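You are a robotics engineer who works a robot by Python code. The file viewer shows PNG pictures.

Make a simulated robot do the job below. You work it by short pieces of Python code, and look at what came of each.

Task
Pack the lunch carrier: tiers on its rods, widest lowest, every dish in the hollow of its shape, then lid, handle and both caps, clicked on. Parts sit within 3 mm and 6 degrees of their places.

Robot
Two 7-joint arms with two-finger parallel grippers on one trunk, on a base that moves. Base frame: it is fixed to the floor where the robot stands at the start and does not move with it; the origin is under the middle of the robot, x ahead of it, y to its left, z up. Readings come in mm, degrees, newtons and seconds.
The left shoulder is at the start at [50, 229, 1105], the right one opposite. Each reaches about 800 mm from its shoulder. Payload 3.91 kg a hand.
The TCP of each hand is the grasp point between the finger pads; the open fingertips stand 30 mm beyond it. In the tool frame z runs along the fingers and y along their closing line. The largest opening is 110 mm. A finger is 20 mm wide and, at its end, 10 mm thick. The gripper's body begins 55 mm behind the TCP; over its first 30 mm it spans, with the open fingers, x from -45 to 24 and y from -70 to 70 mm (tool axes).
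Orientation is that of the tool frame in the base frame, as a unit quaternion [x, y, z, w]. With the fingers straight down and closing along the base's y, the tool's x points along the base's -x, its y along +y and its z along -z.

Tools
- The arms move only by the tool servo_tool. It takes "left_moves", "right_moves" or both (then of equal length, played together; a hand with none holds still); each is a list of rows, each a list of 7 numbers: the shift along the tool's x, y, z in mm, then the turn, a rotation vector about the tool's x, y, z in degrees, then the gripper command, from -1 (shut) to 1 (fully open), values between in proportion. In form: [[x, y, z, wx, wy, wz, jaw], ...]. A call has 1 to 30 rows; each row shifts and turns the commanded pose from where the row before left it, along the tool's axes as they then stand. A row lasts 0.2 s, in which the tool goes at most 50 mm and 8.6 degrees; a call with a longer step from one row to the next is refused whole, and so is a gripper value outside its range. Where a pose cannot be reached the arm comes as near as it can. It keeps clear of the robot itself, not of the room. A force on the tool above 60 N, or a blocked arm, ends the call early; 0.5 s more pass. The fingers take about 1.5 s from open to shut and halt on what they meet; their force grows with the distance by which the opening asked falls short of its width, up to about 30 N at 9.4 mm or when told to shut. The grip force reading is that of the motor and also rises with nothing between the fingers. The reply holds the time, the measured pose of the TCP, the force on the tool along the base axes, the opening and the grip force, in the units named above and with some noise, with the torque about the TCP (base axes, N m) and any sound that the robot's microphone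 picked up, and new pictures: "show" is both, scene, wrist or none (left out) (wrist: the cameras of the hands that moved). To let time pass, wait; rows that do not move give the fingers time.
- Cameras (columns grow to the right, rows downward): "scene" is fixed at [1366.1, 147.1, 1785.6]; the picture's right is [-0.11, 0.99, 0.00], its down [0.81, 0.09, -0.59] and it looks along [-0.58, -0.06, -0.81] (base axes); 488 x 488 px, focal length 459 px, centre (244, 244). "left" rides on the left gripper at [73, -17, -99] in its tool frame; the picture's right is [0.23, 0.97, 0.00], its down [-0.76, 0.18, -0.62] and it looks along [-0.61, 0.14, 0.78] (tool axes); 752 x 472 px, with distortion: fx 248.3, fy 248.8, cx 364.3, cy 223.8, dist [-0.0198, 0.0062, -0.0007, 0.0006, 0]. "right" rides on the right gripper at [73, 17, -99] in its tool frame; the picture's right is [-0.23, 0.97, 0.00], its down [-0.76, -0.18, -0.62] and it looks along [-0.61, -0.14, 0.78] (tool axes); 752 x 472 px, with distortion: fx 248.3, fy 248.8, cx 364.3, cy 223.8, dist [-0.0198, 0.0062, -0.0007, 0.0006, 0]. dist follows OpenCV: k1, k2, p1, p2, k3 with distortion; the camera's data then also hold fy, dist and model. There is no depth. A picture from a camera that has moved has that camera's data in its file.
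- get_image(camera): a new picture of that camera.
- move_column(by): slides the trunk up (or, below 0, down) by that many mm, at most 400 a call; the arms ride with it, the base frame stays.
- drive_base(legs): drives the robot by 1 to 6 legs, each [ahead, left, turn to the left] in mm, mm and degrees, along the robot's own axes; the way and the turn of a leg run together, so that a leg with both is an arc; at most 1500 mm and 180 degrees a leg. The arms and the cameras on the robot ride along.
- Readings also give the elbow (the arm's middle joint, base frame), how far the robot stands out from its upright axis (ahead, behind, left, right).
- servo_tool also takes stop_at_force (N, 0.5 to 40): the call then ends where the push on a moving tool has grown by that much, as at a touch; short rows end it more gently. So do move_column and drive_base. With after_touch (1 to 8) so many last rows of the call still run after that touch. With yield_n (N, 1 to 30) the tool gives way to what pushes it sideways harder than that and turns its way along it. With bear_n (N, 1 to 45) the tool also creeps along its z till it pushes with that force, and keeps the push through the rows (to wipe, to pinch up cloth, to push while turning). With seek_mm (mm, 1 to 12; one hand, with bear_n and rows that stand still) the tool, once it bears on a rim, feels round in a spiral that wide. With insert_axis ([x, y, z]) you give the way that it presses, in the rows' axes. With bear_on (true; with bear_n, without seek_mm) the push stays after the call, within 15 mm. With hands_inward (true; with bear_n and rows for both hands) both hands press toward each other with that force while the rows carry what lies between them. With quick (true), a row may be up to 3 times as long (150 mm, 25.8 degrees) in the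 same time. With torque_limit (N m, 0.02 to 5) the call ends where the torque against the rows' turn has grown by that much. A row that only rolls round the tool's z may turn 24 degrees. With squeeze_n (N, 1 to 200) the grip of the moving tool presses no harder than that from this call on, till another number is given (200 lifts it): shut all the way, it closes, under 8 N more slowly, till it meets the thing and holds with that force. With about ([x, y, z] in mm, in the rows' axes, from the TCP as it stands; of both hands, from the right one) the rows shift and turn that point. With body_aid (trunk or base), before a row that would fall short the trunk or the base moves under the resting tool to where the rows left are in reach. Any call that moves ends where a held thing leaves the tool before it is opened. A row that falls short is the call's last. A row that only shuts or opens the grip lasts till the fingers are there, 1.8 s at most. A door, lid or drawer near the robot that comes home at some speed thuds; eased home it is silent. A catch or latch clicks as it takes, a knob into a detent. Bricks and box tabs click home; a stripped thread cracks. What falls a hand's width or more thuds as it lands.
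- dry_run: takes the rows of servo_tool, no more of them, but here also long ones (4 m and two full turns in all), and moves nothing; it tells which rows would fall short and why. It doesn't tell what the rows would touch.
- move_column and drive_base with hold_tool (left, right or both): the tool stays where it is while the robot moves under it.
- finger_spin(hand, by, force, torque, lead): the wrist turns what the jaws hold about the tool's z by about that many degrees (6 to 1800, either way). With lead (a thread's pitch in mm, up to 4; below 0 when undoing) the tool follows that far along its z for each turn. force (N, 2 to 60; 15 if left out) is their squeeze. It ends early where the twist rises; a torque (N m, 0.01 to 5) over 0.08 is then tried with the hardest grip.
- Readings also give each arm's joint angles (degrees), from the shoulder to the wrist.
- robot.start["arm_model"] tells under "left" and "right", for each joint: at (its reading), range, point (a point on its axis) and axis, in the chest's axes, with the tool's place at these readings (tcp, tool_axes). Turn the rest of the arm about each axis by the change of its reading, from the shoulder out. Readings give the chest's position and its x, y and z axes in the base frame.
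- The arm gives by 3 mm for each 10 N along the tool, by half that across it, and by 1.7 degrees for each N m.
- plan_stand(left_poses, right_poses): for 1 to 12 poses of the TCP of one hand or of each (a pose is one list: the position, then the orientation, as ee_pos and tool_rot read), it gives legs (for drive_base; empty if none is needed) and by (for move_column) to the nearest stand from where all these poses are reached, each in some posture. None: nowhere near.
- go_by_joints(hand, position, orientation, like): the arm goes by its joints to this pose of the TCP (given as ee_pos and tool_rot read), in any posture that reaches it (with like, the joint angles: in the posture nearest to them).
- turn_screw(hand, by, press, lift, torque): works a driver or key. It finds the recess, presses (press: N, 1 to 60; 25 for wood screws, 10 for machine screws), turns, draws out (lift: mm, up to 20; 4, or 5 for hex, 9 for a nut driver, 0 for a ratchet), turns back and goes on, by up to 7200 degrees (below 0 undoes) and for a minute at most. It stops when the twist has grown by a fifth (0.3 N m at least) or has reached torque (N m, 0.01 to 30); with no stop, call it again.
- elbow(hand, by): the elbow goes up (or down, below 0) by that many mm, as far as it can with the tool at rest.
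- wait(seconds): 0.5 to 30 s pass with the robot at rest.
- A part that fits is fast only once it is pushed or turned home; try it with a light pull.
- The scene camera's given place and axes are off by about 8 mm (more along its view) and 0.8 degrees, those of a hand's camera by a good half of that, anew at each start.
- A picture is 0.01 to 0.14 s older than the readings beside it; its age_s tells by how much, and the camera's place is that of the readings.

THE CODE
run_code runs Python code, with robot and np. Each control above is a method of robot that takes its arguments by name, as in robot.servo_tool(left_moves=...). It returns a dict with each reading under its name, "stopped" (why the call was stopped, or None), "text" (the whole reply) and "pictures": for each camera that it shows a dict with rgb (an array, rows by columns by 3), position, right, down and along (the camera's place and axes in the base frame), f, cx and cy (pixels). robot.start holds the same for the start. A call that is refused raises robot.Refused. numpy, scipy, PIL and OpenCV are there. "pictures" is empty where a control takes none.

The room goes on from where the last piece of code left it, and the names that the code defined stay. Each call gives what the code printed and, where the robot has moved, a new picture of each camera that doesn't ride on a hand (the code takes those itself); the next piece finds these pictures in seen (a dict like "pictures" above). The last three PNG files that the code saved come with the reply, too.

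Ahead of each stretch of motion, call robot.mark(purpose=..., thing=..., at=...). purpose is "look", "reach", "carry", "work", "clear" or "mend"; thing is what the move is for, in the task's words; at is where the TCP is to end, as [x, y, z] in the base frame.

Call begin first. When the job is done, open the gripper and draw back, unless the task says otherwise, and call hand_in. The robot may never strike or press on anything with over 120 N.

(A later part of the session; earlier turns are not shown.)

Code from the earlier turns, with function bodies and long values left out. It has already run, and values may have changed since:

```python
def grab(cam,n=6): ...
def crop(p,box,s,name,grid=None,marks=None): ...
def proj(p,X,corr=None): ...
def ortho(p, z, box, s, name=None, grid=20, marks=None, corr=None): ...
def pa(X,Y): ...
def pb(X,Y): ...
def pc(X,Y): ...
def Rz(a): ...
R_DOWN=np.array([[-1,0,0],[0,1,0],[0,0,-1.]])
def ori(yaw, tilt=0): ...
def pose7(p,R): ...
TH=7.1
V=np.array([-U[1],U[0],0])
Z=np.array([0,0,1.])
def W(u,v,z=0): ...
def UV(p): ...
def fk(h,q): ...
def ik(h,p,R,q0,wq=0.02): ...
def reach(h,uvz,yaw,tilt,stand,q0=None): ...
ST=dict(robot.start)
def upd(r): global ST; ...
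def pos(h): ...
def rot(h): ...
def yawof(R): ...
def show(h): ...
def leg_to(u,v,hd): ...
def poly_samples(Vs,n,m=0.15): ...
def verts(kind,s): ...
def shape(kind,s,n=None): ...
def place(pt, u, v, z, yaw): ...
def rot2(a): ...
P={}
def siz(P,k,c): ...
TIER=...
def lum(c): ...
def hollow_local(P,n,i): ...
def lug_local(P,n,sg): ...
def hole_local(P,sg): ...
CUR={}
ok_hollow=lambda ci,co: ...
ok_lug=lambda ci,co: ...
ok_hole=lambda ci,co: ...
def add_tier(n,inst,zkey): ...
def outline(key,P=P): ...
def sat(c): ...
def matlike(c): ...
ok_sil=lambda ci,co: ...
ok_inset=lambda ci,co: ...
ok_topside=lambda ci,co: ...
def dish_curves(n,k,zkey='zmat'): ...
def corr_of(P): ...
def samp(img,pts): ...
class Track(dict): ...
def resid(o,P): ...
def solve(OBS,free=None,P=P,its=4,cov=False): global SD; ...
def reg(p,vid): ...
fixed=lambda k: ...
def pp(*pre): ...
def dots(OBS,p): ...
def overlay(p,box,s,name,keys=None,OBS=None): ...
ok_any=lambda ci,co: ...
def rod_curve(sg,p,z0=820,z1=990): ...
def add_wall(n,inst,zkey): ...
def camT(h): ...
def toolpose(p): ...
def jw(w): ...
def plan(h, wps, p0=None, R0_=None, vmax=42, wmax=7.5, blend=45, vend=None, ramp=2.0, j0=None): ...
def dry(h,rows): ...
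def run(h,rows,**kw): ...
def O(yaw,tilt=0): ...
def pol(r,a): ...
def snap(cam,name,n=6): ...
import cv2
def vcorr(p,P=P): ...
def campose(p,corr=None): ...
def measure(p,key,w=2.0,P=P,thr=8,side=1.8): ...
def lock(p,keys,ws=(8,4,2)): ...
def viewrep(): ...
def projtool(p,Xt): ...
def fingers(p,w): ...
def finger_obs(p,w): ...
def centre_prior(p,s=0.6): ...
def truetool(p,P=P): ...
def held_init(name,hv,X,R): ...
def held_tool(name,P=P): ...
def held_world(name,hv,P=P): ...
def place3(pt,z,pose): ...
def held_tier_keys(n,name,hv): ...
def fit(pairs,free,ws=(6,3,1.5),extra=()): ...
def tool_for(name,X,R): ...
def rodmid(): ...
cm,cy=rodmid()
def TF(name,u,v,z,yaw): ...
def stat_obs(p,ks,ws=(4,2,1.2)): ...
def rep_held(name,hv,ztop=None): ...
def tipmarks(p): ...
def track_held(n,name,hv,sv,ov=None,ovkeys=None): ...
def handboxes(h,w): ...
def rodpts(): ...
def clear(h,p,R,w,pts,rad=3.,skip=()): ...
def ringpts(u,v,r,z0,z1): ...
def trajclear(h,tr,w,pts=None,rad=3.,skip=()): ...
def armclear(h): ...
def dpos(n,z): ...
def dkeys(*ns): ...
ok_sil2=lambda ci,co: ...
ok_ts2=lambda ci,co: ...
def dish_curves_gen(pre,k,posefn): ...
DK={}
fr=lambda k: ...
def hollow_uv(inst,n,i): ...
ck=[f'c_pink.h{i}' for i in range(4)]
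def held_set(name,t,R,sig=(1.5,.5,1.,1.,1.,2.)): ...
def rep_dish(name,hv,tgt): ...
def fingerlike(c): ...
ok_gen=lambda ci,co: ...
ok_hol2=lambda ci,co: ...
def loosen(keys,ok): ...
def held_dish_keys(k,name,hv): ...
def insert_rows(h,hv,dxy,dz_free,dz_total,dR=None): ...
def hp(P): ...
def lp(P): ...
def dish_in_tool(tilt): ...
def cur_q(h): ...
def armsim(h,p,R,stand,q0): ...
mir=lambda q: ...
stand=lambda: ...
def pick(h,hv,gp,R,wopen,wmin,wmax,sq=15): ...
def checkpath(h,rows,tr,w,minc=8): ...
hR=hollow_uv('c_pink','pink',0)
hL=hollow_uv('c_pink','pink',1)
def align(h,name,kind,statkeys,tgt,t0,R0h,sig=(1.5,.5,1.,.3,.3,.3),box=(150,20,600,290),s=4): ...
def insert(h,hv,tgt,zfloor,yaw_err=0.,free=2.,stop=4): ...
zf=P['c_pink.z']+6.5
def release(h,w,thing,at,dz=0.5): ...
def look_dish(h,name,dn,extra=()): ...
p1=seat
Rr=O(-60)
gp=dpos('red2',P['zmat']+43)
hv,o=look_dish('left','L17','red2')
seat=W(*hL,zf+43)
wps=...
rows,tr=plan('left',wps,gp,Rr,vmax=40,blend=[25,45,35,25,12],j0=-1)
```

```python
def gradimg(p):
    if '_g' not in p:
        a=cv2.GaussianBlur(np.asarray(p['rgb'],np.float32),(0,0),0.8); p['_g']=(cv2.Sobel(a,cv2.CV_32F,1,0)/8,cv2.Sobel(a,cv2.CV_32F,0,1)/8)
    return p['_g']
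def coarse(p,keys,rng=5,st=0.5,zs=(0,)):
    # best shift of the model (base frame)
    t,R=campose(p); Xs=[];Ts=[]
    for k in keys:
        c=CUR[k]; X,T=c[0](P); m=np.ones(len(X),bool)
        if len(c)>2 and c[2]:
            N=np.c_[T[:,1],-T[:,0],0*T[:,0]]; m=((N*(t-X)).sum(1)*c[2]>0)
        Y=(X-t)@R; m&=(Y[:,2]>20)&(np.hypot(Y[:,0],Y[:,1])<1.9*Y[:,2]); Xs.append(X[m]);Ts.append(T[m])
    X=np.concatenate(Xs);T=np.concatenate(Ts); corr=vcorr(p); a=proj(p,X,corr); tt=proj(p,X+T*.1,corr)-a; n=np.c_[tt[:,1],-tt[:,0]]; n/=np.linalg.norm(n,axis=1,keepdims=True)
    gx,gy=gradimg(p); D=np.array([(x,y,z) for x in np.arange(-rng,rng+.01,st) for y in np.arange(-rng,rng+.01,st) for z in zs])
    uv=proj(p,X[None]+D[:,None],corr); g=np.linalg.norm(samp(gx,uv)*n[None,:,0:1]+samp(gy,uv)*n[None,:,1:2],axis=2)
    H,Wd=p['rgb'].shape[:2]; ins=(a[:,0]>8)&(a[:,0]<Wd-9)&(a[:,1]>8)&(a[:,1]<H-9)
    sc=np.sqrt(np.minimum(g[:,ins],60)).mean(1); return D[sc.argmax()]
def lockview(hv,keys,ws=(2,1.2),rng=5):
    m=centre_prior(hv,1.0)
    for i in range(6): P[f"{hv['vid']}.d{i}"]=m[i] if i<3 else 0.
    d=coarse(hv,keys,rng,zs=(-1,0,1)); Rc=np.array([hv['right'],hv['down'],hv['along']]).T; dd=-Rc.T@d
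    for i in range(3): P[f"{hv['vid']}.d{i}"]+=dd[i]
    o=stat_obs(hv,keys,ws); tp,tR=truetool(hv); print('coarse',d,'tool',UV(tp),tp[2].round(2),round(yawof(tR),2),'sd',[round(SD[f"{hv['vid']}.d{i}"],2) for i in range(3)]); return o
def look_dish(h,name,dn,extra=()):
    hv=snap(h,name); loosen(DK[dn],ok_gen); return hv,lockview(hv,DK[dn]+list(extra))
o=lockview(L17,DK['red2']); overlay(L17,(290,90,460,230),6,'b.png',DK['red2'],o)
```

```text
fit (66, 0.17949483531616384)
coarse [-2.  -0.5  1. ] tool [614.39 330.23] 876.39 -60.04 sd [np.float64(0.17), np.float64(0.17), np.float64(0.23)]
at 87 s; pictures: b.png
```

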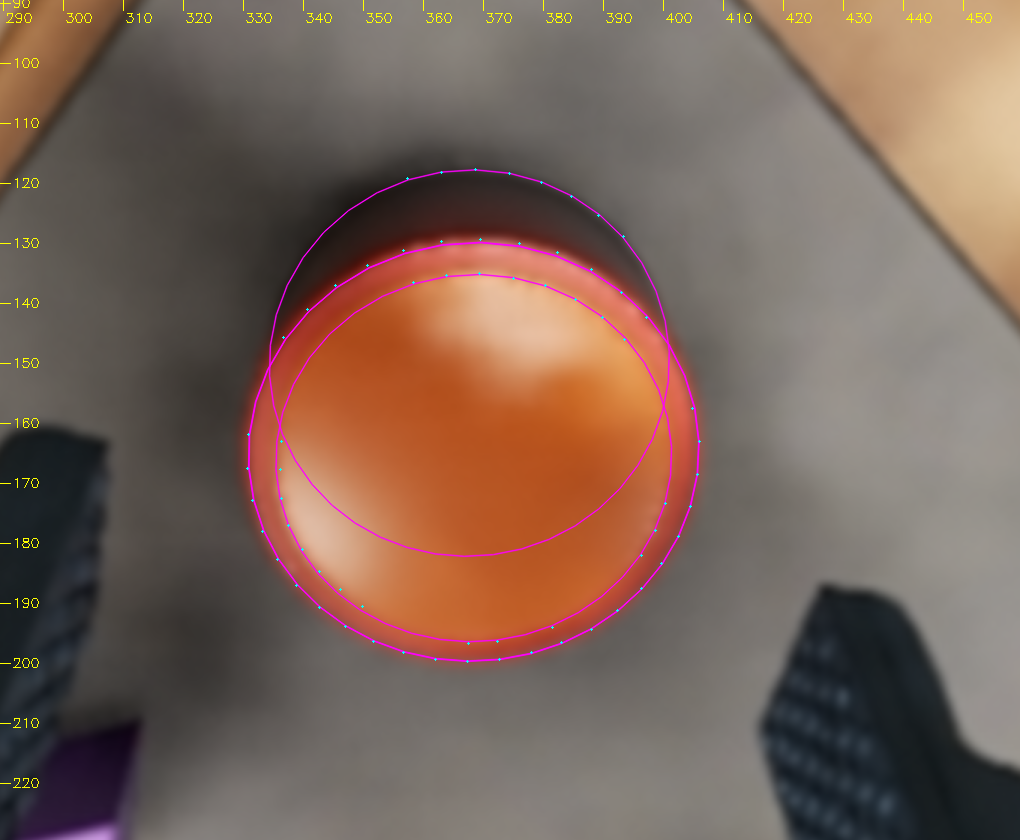

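```python
P['wall']=3.;P['zrim']=48.3;P['dRrim']=0.
def add_rim(n,inst,zkey):
    f=lambda P,dr:place(shape('circ',[2*(P[n+'.Ri']+P['dRrim']+dr)],72),P[inst+'.u'],P[inst+'.v'],P[zkey]+P['zrim'],0)
    CUR[inst+'.rim']=(lambda P:f(P,0),ok_gen); CUR[inst+'.rimo']=(lambda P:f(P,P['wall']),ok_gen)
    CUR[inst+'.ins']=(lambda P:place(shape('circ',[2*P[n+'.Ri']],72),P[inst+'.u'],P[inst+'.v'],P[zkey]+P['zins'],0),lambda ci,co:(lum(ci)>70)&(sat(ci)<0.4)&(sat(co)>sat(ci)+0.08)&~fingerlike(co),-1)
    return [inst+'.rim',inst+'.rimo',inst+'.ins']
rk=add_rim('pink','c_pink','c_pink.z')
o=fit([(p,rk+ck[:2]) for p in (R8,R12,L15)],lambda k:k in('wall','zrim','dRrim','pink.Ri'),(4,2,1.2)); pp('wall','zrim','dRrim','pink.Ri')
overlay(L15,(200,0,650,290),3.5,'b.png',rk+ck,o)
pick('left',L17,gp,Rr,66,48,56)
robot.mark(purpose='carry',thing='second large round (red) dish',at=seat.tolist())
rows,tr=plan('left',wps,gp,Rr,vmax=40,blend=[25,45,35,25,12]); checkpath('left',rows,tr,54)
r=run('left',rows); print(armclear('left'))
def align(h,name,kind,statkeys,tgt,t0,R0h,sig=(1.5,.5,1.,.3,.3,.3),box=(150,20,600,290),s=4,hv=None):
    hv=hv or snap(h,name); held_set('Hd',t0,R0h,sig)
    o=lockview(hv,statkeys)
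    kd=held_dish_keys(kind,'Hd',hv); d=coarse(hv,kd,2,0.25,zs=(-.5,0,.5)); dd=truetool(hv)[1].T@d
    for i in range(3): P[f'Hd.q{i}']=dd[i]
    oD=fit([(hv,kd)],lambda k:k.startswith('Hd.'),(2,1.2)); rep_dish('Hd',hv,tgt)
    overlay(hv,box,s,'a.png',statkeys+kd,o+oD); return hv
hv=align('left','L18','red',[ck[1]]+rk,hL,[0,0,43],R_DOWN.T)
```

```text
fit (350, 0.26804078274195187)
{'pink.Ri': 82.75, 'zrim': 48.63, 'wall': 2.94, 'dRrim': 0.07}
pick clr (236.3, 'back', [615.0, 331.0], 873)
["left joints allow a turn about the tool's z of: [140.0, -190.0]"]
left uv [616.1 331.1] z 832.9 yaw -59.92 zaxis [-0.001, -0.002, -1.0] F [0.7, 0.5, -0.8] M [-0.05, -0.01, -0.01] w 52.9 14.0 q [93.3, 74.9, -122.7, 108.3, 81.0, -61.8, -24.8] elb [391. 466.] 1168.2 stop None t 88.8
19 every row is in reach (18.0, 'wrist', [691.0, -12.0], 878)
arm clr [214, 30] [  87.   18. -109.   91.   87.  -70.   14.]
["left joints allow a turn about the tool's z of: [180.0, -160.0]"]
left uv [692.1 -12.3] z 861.2 yaw -59.92 zaxis [-0.001, -0.002, -1.0] F [-0.4, -1.0, 0.3] M [0.0, 0.01, -0.01] w 52.9 13.8 q [87.0, 18.5, -108.1, 91.3, 86.6, -70.9, 13.6] elb [594. 253.] 1148.0 stop None t 92.9
[212, 29]
L18 cam off [ 73.83 -18.04 -97.43] [ 0.02 -0.1  -0.04]
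fit (84, 0.20891564866009116)
coarse [-2. -1.  0.] tool [693.59 -11.74] 860.9 -59.85 sd [np.float64(0.14), np.float64(0.14), np.float64(0.09)]
fit (79, 0.2901458580394068)
in hand [ 0.06  0.31 47.1 ] [-0.26, -0.52, 0.0] dish [693.8  -11.67] 813.8 axis [-0.009, 0.007, 1.0] yaw -59.85 off [2.89 0.61] tool [693.59 -11.74] 860.9
at 93 s; pictures: scene, b.png, a.png
```

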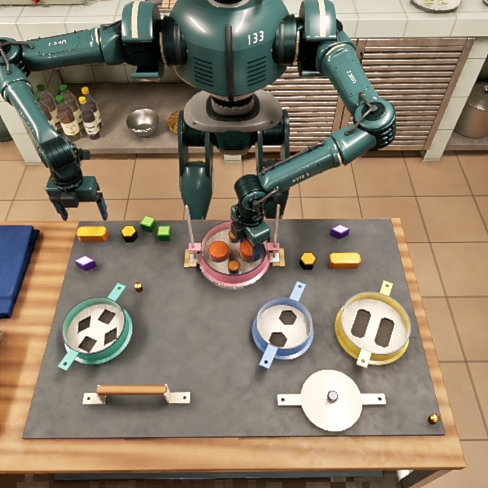

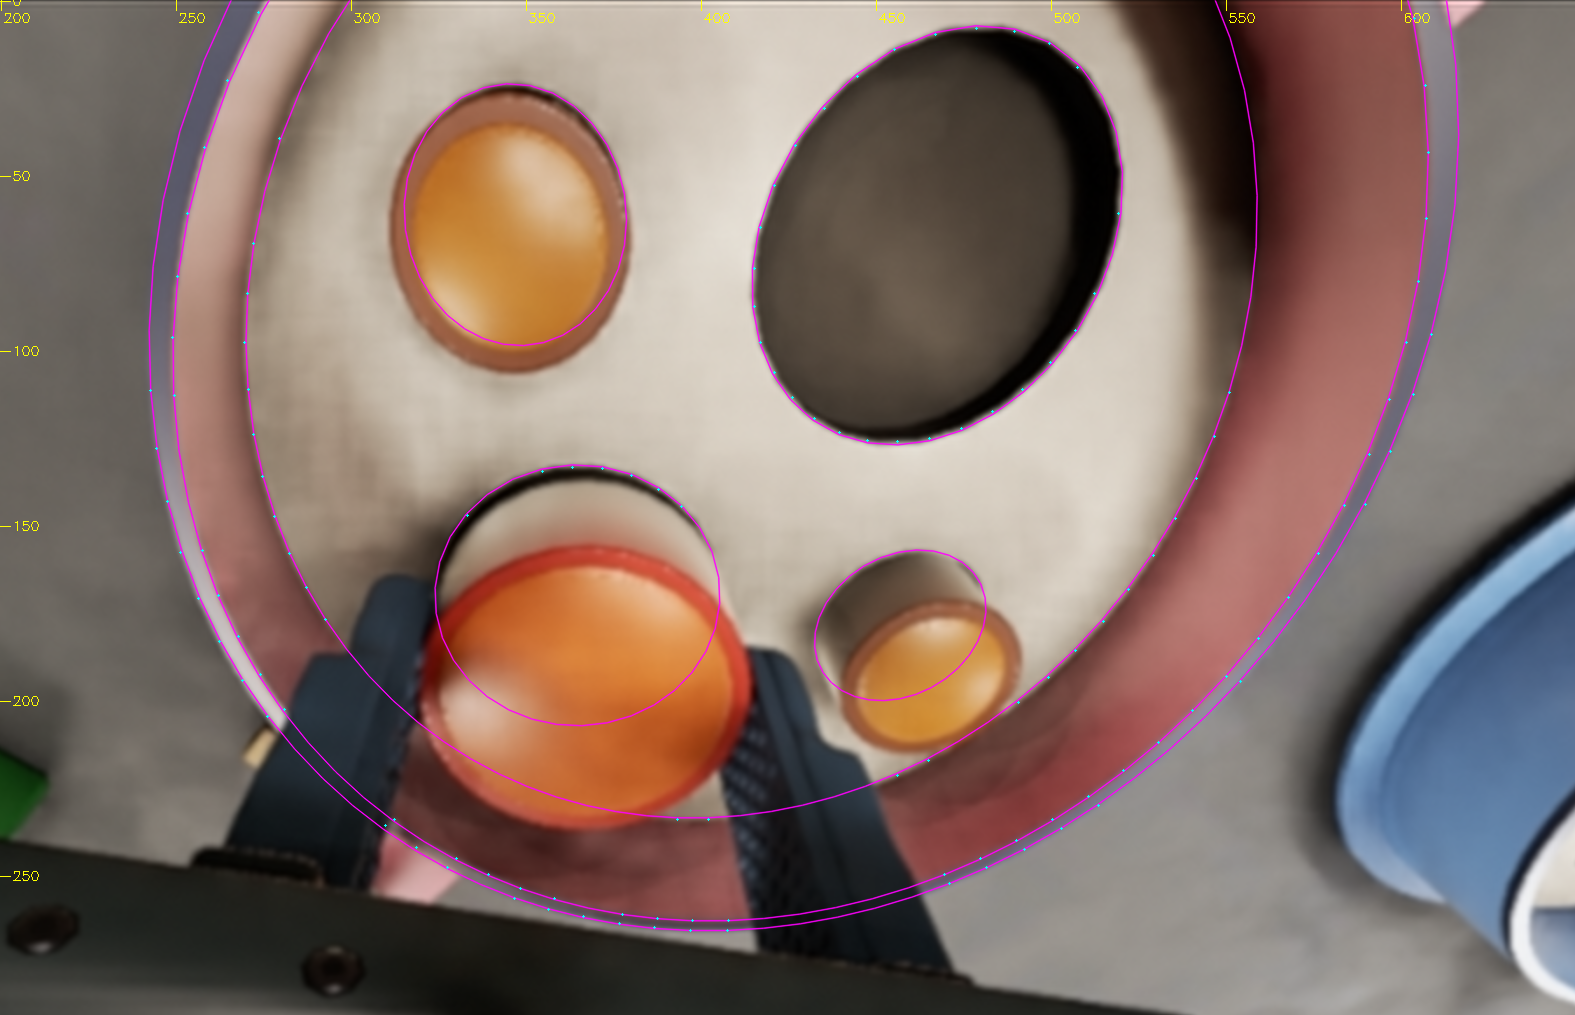

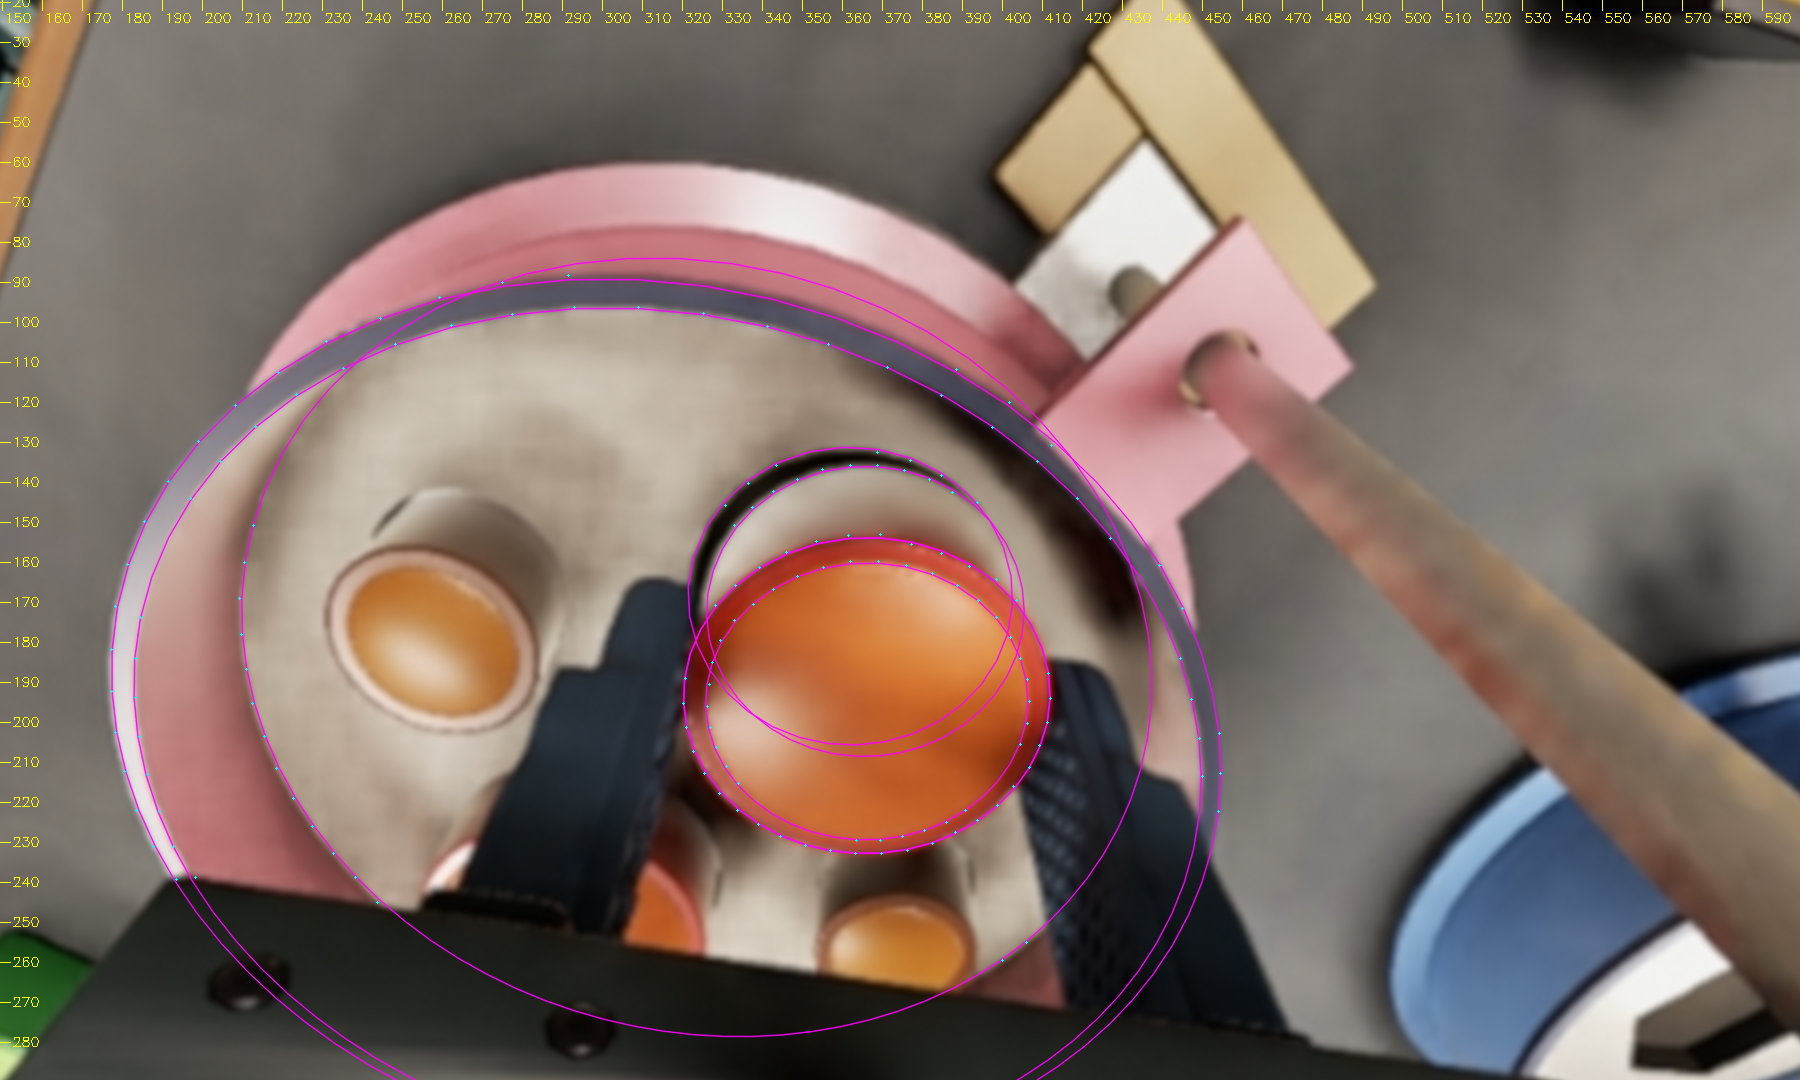

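```python
left=insert('left',hv,hL,zf,free=-0.3)
hv2=align('left','L19','red',[ck[1]]+rk,hL,[0,0,47],R_DOWN.T,sig=(1.5,.5,3,.3,.3,.3))
```

```text
corr [-2.8 -0.7] down 13.675185410505833
["left joints allow a turn about the tool's z of: [180.0, -160.0]", "stopped in row 7 (left hand): the force on the tool changed by as much as was asked; the commanded pose now lies on the row's line, as far along as the tool got"]
left uv [690.3 -13.5] z 850.1 yaw -59.92 zaxis [0.0, -0.004, -1.0] F [0.3, 0.2, 0.6] M [0.02, -0.01, 0.01] w 52.9 13.1 q [85.8, 18.2, -108.5, 91.1, 85.4, -70.1, 14.1] elb [592. 255.] 1141.2 stop stopped in row 7 (left hand): the force on the tool changed by as much as was asked; the commanded pose now lies on the row's line, as far along as the tool got t 95.0
went 11.1 left to floor 1.1
L19 cam off [ 73.28 -17.59 -98.22] [-0.09  0.   -0.05]
fit (75, 0.17812829388666246)
coarse [-0.5 -1.   0. ] tool [690.92 -12.76] 850.09 -59.87 sd [np.float64(0.14), np.float64(0.13), np.float64(0.07)]
fit (65, 0.24777186235789972)
in hand [ 0.25  0.31 47.03] [-0.31, -0.22, -0.0] dish [691.09 -12.54] 803.05 axis [-0.008, 0.003, 1.0] yaw -59.87 off [ 0.17 -0.26] tool [690.92 -12.76] 850.09
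at 95 s; pictures: scene, a.png
```

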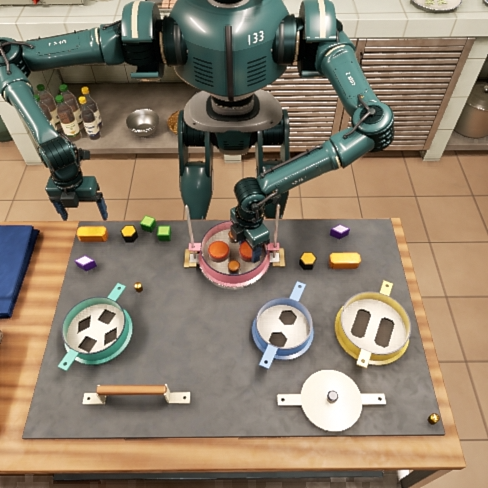

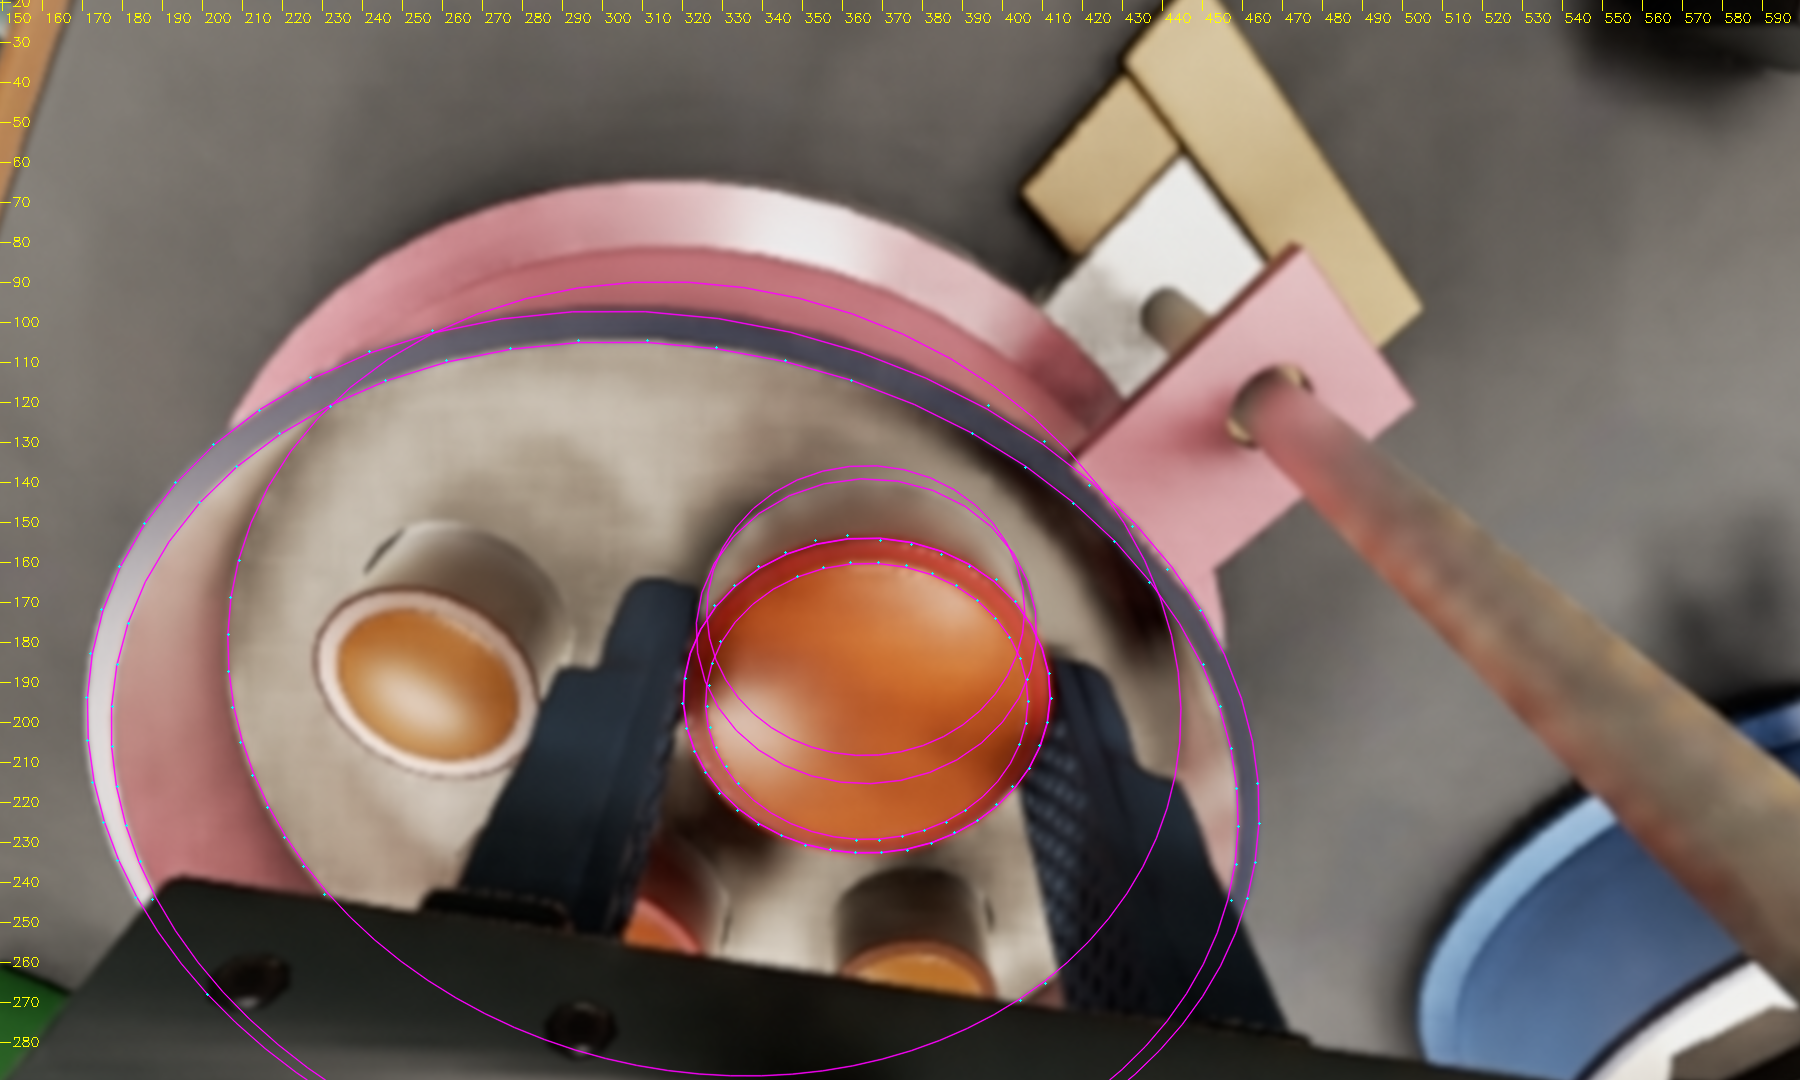

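```python
p1,R1_=truetool(hv2); p1=p1-Z*.7
release('left',59.5,'second large round (red) dish',p1+Z*60,0.7)
def tier_grasp(n,ang):
    y=P[n+'.yaw']; g=np.array([P[n+'.u'],P[n+'.v']])+pol(P[n+'.Ri']+1.6,y+180+ang); return g,y+ang-90
g,yw=tier_grasp('yellow',90); zg=P['zmat']+P['zins']+35; print(g,yw,zg)
rows,tr=plan('left',[(p1+Z*60,None,59.5,25),(W(688,-22,1030),O(-58),36),(W(725,30,1075),O(-50),36),(W(835,170,1040),O(-32),36),(W(*g,950),O(yw),36),(W(*g,900),None,36,26)],p1,R1_,vmax=44,blend=[22,30,40,45,20])
checkpath('left',rows,tr,50); print(dry('left',rows+[[0,0,60,0,0,0,0]]))
robot.mark(purpose='reach',thing='second widest (yellow) tier',at=W(*g,zg).tolist())
r=run('left',rows); print(armclear('left'))
hv=snap('left','L20'); snap('scene','S20')
yk=['yellow.h0','yellow.h1']; loosen(yk,ok_hol2); rky=add_rim('yellow','yellow','zmat')
o=lockview(hv,yk+['yellow.ins'])
o=fit([(hv,yk+rky)],lambda k:k.startswith('L20.d') or k in('yellow.Ri','bar.h0','bar.h1','bar.h2'),(2,1.2)); pp('yellow.Ri','bar.h');tp,tR=truetool(hv);print(UV(tp),tp[2],yawof(tR))
overlay(hv,(0,0,752,320),2.5,'a.png',yk+rky+['yellow.lug1','yellow.lug-1'],o); crop(S20,(170,195,300,300),8,'b.png',10)
```

```text
["left joints allow a turn about the tool's z of: [180.0, -160.0]"]
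left uv [688.9 -14.8] z 849.4 yaw -59.92 zaxis [0.0, -0.004, -1.0] F [-0.7, -0.5, 0.4] M [0.01, 0.02, 0.04] w 61.4 0.0 q [85.7, 18.2, -108.5, 91.0, 85.3, -70.1, 14.1] elb [595. 252.] 1141.7 stop None t 95.8
[868.42 201.7 ] -25.066672290384105 840.6539850727327
17 every row is in reach (17.9, 'wrist', [691.0, -13.0], 856)
arm clr [211, 25] [  87.   24. -102.   44.   98.  -78.   -6.]
every row is in reach
["left joints allow a turn about the tool's z of: [160.0, -180.0]"]
left uv [866.8 201.5] z 899.5 yaw -25.16 zaxis [0.001, 0.006, -1.0] F [0.0, -0.2, 0.1] M [-0.02, -0.02, -0.03] w 35.6 0.0 q [85.3, 24.2, -99.9, 44.9, 95.0, -78.6, -5.0] elb [583. 281.] 1144.4 stop None t 99.6
[236, 181]
L20 cam off [ 74.69 -18.38 -97.34] [-0.01 -0.08  0.13]
fit (96, 0.2786461440361884)
coarse [ 1.   0.5 -1. ] tool [866.85 200.91] 899.05 -25.27 sd [np.float64(0.19), np.float64(0.22), np.float64(0.22)]
fit (202, 0.1588250016868379)
{'bar.h0': 77.39, 'bar.h1': 33.5, 'bar.h2': 7.47, 'yellow.Ri': 75.76}
[866.96 200.83] 898.9436521785957 -25.27090834391538
at 100 s; pictures: scene, a.png, b.png
```

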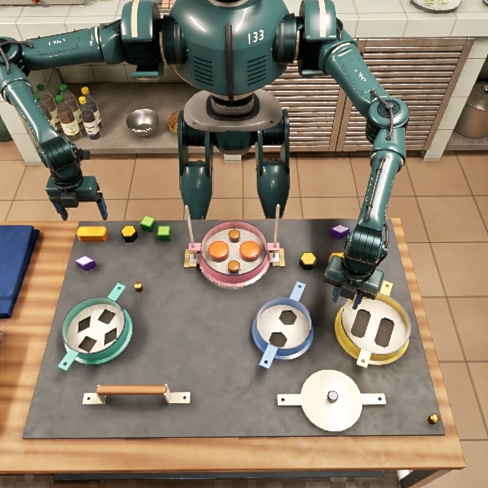

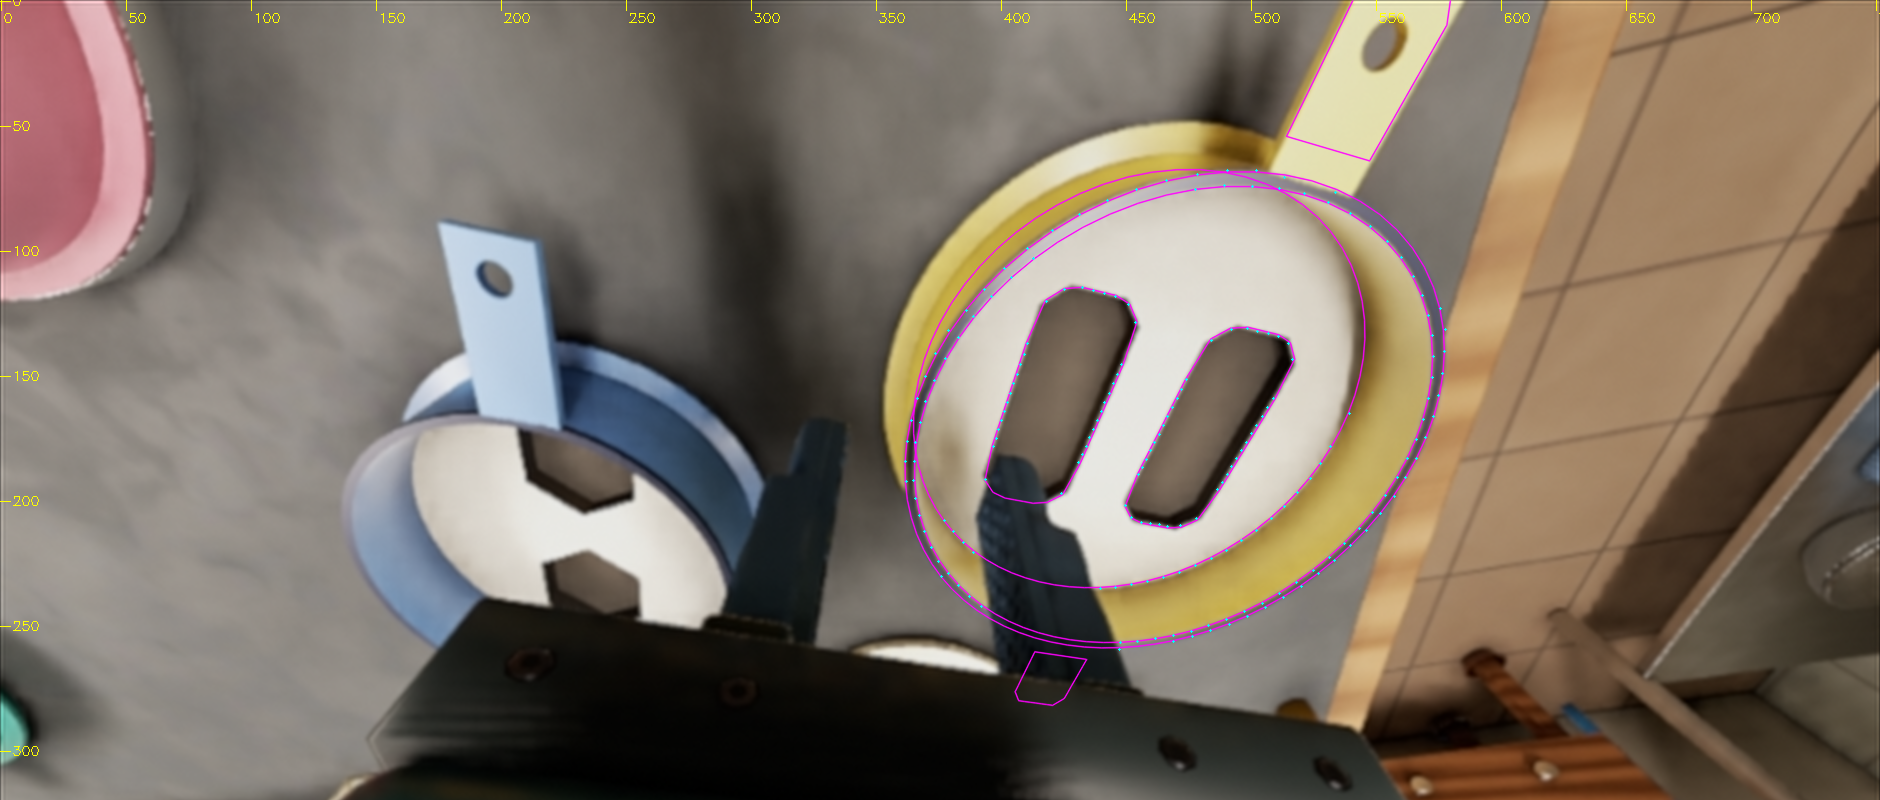

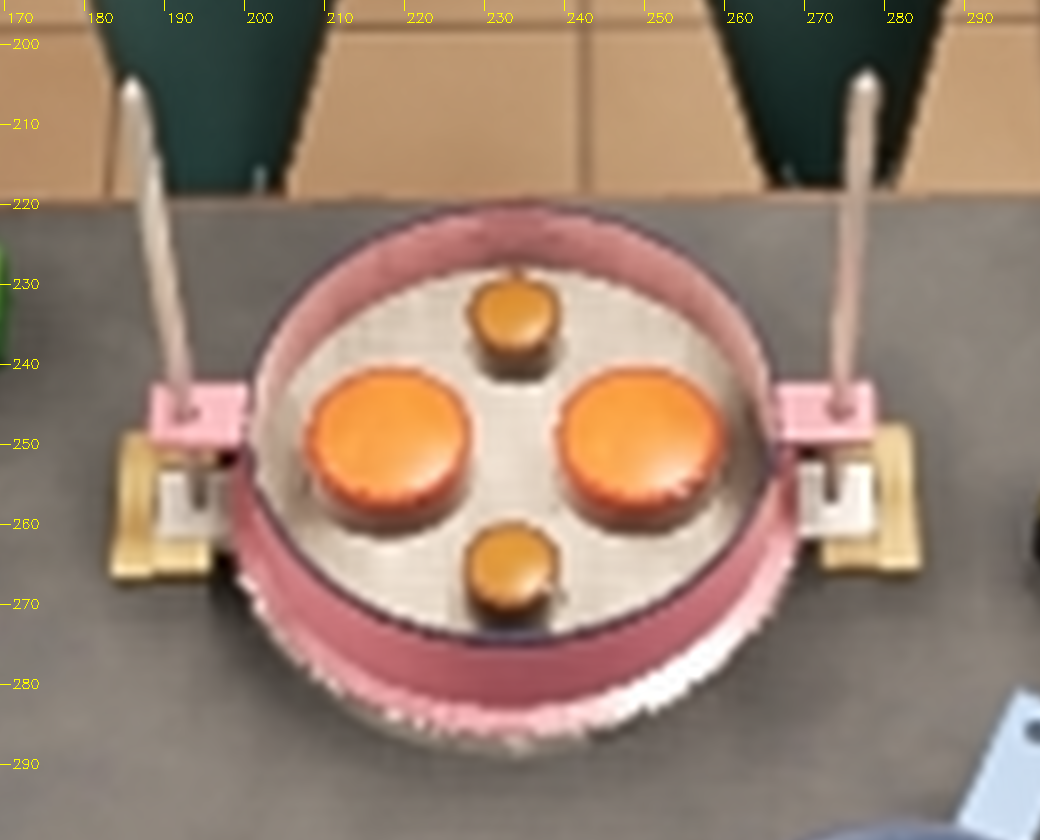

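```python
def grab_tier(h,hv,n,ang,name,snapname):
    tp,tR=truetool(hv); g,yw=tier_grasp(n,ang)
    rows,_=plan(h,[(W(*g,zg+32),O(yw),24),(W(*g,zg),None,24)],tp,tR,vmax=20,blend=10)
    r=run(h,rows+[[0,0,0,0,0,0,-1]],squeeze_n=200); assert not r['stopped'] and 1<ST[h+'_grip_width']<5
    hv=snap(h,snapname); nh=len(TIER[n][1]); lockview(hv,[f'{n}.h{i}' for i in range(nh)])
    held_init(name,hv,W(P[n+'.u'],P[n+'.v'],P['zmat']),Rz(TH+P[n+'.yaw']))
    ks=held_tier_keys(n,name,hv); loosen(ks[:nh],ok_hol2); o=fit([(hv,ks[:nh])],lambda k:k.startswith(name+'.'),(3,1.5)); print(held_tool(name)[0],[round(P[f'{name}.q{i}'],2) for i in range(6)])
    return hv
hv=grab_tier('left',L20,'yellow',90,'Hy','L21'); tp,tR=truetool(hv)
z0=P['zmat']; ZT=1003.5
wps=[(*TF('Hy',900,271.5,z0+55,-25),None,25),(*TF('Hy',880,235,z0+215,-42),None),(*TF('Hy',790,95,z0+240,-68),None),(*TF('Hy',*cm,z0+238,cy),None,30),(*TF('Hy',*cm,ZT+9-45,cy),None,20)]
rows,tr=plan('left',wps,tp,tR,vmax=36,blend=[25,45,40,22]); checkpath('left',rows,tr,3)
def tierclear(name,tr,Rf,pts):
    t,Rh=held_tool(name); out=[]
    for p_,R_ in tr:
        Y=(pts-(p_+R_@t))@(R_@Rh); r_=np.hypot(Y[:,0],Y[:,1])
        d1=np.hypot(np.maximum(r_-Rf,0),np.maximum(np.maximum(-Y[:,2],Y[:,2]-49),0)); d2=np.linalg.norm(np.maximum(np.abs(Y-[0,0,47])-[115,11,2],0),axis=1)
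        out.append(round(min(d1.min(),d2.min())))
    return out
print(tierclear('Hy',tr,86,rodpts()))
```

```text
["left joints allow a turn about the tool's z of: [160.0, -180.0]"]
left uv [867.4 200.5] z 841.7 yaw -24.71 zaxis [-0.005, -0.003, -1.0] F [0.4, -1.6, -0.2] M [0.09, -0.13, -0.06] w 2.7 29.9 q [80.5, 20.0, -103.2, 36.5, 98.1, -73.3, -8.8] elb [586. 263.] 1114.6 stop None t 101.7
L21 cam off [ 75.02 -17.33 -98.87] [-0.15 -0.02 -0.02]
fit (77, 0.1600363564381274)
coarse [-1.  0. -1.] tool [868.56 200.99] 841.97 -24.74 sd [np.float64(0.15), np.float64(0.17), np.float64(0.18)]
fit (75, 0.06943086427625028)
[-0.31 77.67 52.84] [-0.11, 0.09, 0.11, -0.03, -0.28, -0.12]
21 every row is in reach (44.3, 't-', [719.0, 66.0], 1080)
arm clr [209, 161] [103.  17. -96. 108. 101. -85.  -1.]
[218, 218, 217, 211, 203, 194, 185, 162, 129, 94, 61, 33, 25, 24, 24, 24, 23, 18, 18, 13, 8]
at 102 s; pictures: scene
```

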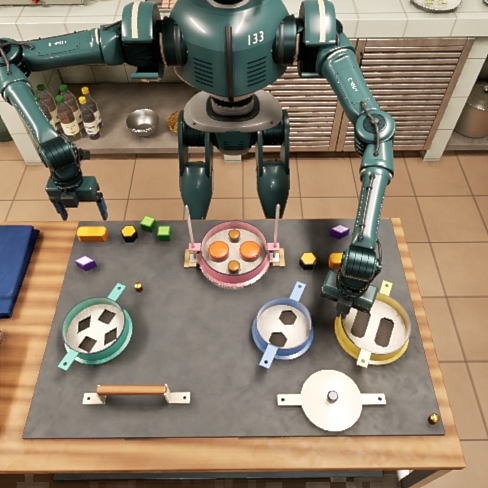

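```python
P.update({'mat.u':558.,'mat.k':0.})
def matedge(P):
    v=np.arange(380,-490,-6.); return np.array([W(P['mat.u']+P['mat.k']*x/1000,x,P['zmat']) for x in v]),np.repeat([-V],len(v),0)
CUR['matedge']=(matedge,lambda ci,co:(sat(ci)<0.25)&(lum(ci)>55)&(lum(ci)<190)&(lum(co)>lum(ci)-60)&(sat(co)>0.3)&(co[:,0]>co[:,2]+35))
o=fit([(p,['matedge']) for p in (R4,R5,R6,R8,L15,L14,L17)],lambda k:k.startswith('mat.'),(6,3,1.5)); pp('mat.')
print([(x['p']['vid'],len(x['idx']),(resid(x,P).mean()*.35).round(2)) for x in o])
robot.mark(purpose='carry',thing='second widest (yellow) tier',at=(wps[-1][0]-Z*122).tolist())
r=run('left',rows)
def track_held(n,name,hv,sv,stat=('matedge',)):
    ks=held_tier_keys(n,name,hv); nh=len(TIER[n][1]); loosen(ks[:nh],ok_hol2); m=centre_prior(hv,0.9)
    for i in range(3): P[f"{hv['vid']}.d{i}"]=m[i]
    o=fit([(hv,ks[:nh]+list(stat)),(sv,ks[:nh])],lambda k:k.startswith((hv['vid']+'.d',name+'.')),(4,2,1.2)); rep_held(name,hv); tp,tR=truetool(hv)
    print('tool',UV(tp),tp[2].round(2),round(yawof(tR),2),[(x['p']['vid'],x['key'][-3:],len(x['idx']),(resid(x,P).mean()*.35).round(2)) for x in o])
    X,R=held_world(name,hv); mk=[proj(sv,X+R@[sg*104,0,P['ztop']]) for sg in (1,-1)]
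    crop(sv,(160,165,310,275),8,'b.png',10,mk); overlay(hv,(0,0,752,320),2,'a.png',ks+list(stat),o); return o
snap('left','L22');snap('scene','S22'); o=track_held('yellow','Hy',L22,S22)
```

```text
fit (211, 0.4675788169696297)
{'mat.u': 557.03, 'mat.k': 0.66}
[('R4', 32, np.float64(-0.75)), ('R5', 29, np.float64(-0.02)), ('R6', 22, np.float64(-0.12)), ('R8', 20, np.float64(0.02)), ('L15', 55, np.float64(0.21)), ('L14', 18, np.float64(-0.84)), ('L17', 35, np.float64(0.02))]
["left joints allow a turn about the tool's z of: [170.0, -210.0]"]
left uv [610.8 -51.7] z 1020.3 yaw -90.2 zaxis [-0.006, 0.005, -1.0] F [-0.9, 0.1, -1.1] M [0.02, 0.14, 0.01] w 2.7 29.5 q [101.9, 17.3, -94.8, 107.9, 100.7, -85.8, -0.6] elb [588. 246.] 1231.7 stop None t 106.2
L22 cam off [ 74.48 -18.48 -98.66] [ 0.01  0.01 -0.21]
fit (199, 0.17201823314455136)
held [688.7  -50.39] 967.57 axis [0.0078, 0.0018, 1.0] yaw -89.92680150342511
  hole [ 689.21 -154.35] 1016.0 off [-0.94  1.92]
  hole [688.95  53.65] 1015.8 off [-1.98  2.42]
tool [611.54 -50.84] 1021.09 -89.83 [('L22', '.h0', 40, np.float64(0.01)), ('L22', '.h1', 36, np.float64(0.03)), ('L22', 'dge', 46, np.float64(-0.27)), ('S22', '.h0', 39, np.float64(0.11)), ('S22', '.h1', 38, np.float64(0.06))]
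at 106 s; pictures: scene, b.png, a.png
```

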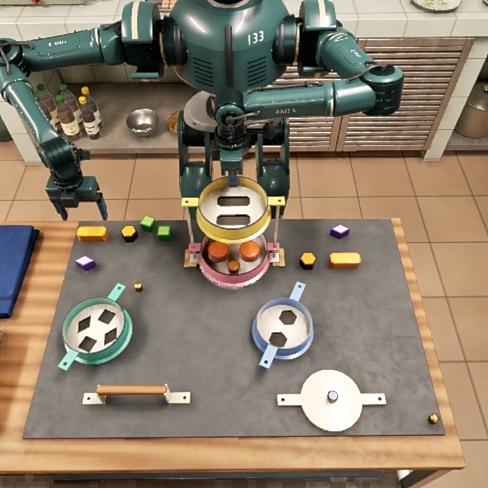

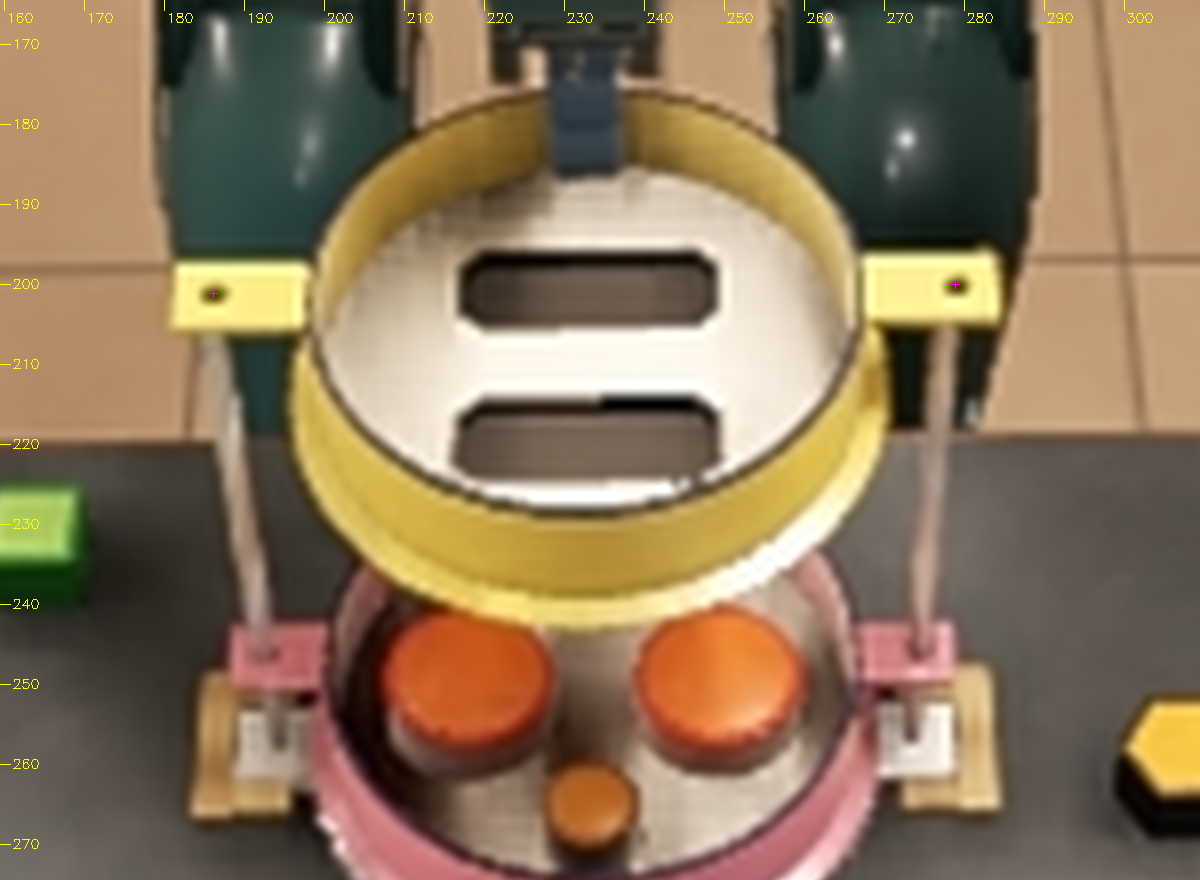

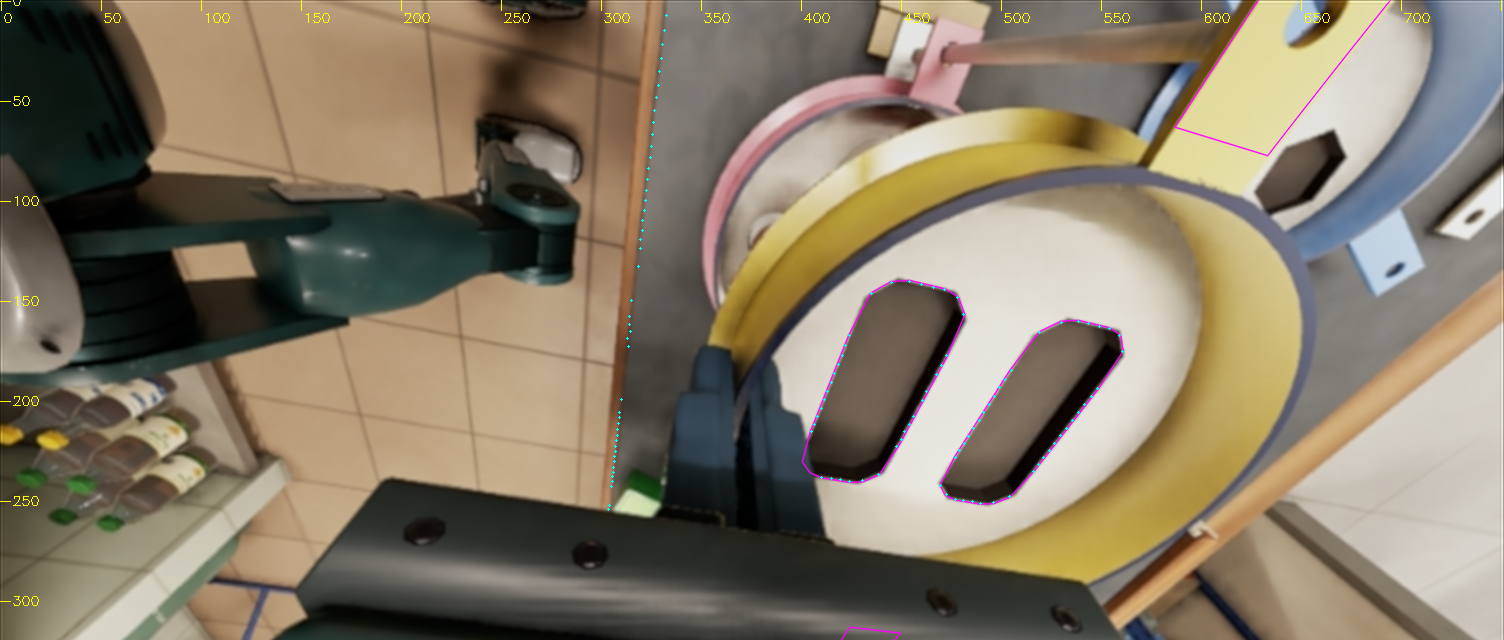

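```python
def arc(key,a0,a1,new):
    c=CUR[key]
    def f(P):
        X,T=c[0](P); a=(np.arange(len(X))*360/len(X)-a0)%360; m=a<=(a1-a0)%360; return X[m],T[m]
    CUR[new]=(f,)+tuple(c[1:]); return new
st=['matedge',arc('c_pink.rim',95,170,'t1'),arc('c_pink.rimo',100,170,'t2'),'c_pink.lug-1','blue.h0']
o=track_held('yellow','Hy',L22,S22,st)
def thread(h,name,hv):
    tp,tR=truetool(hv); pT,RT=TF(name,*cm,ZT+4-45,cy)
    rows,_=plan(h,[(pT,RT,None)],tp,tR,vmax=4,ramp=1); rows+=[[0,0,0,0,0,0,-1]]
    rows2,_=plan(h,[(pT-Z*26,RT,None)],pT,RT,vmax=5,ramp=0)
    return run(h,rows+rows2,stop_at_force=5)
X,R=held_world('Hy',L22); assert np.linalg.norm(UV(X)-[688.7,-50.4])<1.2
r=thread('left','Hy',L22)
snap('left','L23');snap('scene','S23'); o=track_held('yellow','Hy',L23,S23,st)
```

```text
fit (268, 0.2385141300522068)
held [689.51 -50.3 ] 968.51 axis [0.0083, 0.002, 1.0] yaw -90.04188052668556
  hole [ 689.84 -154.25] 1016.9 off [-0.32  2.02]
  hole [689.99  53.75] 1016.7 off [-0.93  2.52]
tool [612.4  -50.56] 1022.09 -89.96 [('L22', '.h0', 40, np.float64(0.01)), ('L22', '.h1', 36, np.float64(0.03)), ('L22', 'dge', 51, np.float64(-0.09)), ('L22', 't1', 15, np.float64(0.2)), ('L22', 't2', 15, np.float64(-0.05)), ('L22', 'g-1', 7, np.float64(0.22)), ('L22', '.h0', 28, np.float64(0.15)), ('S22', '.h0', 39, np.float64(0.13)), ('S22', '.h1', 37, np.float64(0.08))]
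["left joints allow a turn about the tool's z of: [170.0, -210.0]"]
left uv [612.3 -52.7] z 988.2 yaw -90.29 zaxis [0.002, 0.009, -1.0] F [-0.4, 0.7, -2.6] M [-0.04, 0.14, -0.03] w 2.7 29.9 q [99.3, 16.7, -98.1, 108.4, 96.4, -82.5, 0.0] elb [593. 243.] 1213.0 stop None t 108.7
L23 cam off [ 74.17 -17.6  -99.45] [-0.2  -0.09  0.07]
fit (268, 0.26831298322452857)
held [691.31 -51.21] 936.1 axis [0.0015, -0.0034, 1.0] yaw -90.35606932924976
  hole [ 690.72 -155.38] 984.0 off [0.56 0.89]
  hole [692.01  52.62] 984.8 off [1.08 1.38]
tool [614.02 -51.38] 987.92 -90.31 [('L23', '.h0', 40, np.float64(0.02)), ('L23', '.h1', 37, np.float64(0.12)), ('L23', 'dge', 44, np.float64(0.16)), ('L23', 't1', 16, np.float64(0.19)), ('L23', 't2', 15, np.float64(-0.16)), ('L23', 'g-1', 12, np.float64(0.27)), ('L23', '.h0', 30, np.float64(0.23)), ('S23', '.h0', 39, np.float64(0.14)), ('S23', '.h1', 35, np.float64(-0.13))]
at 109 s; pictures: scene, b.png, a.png
```

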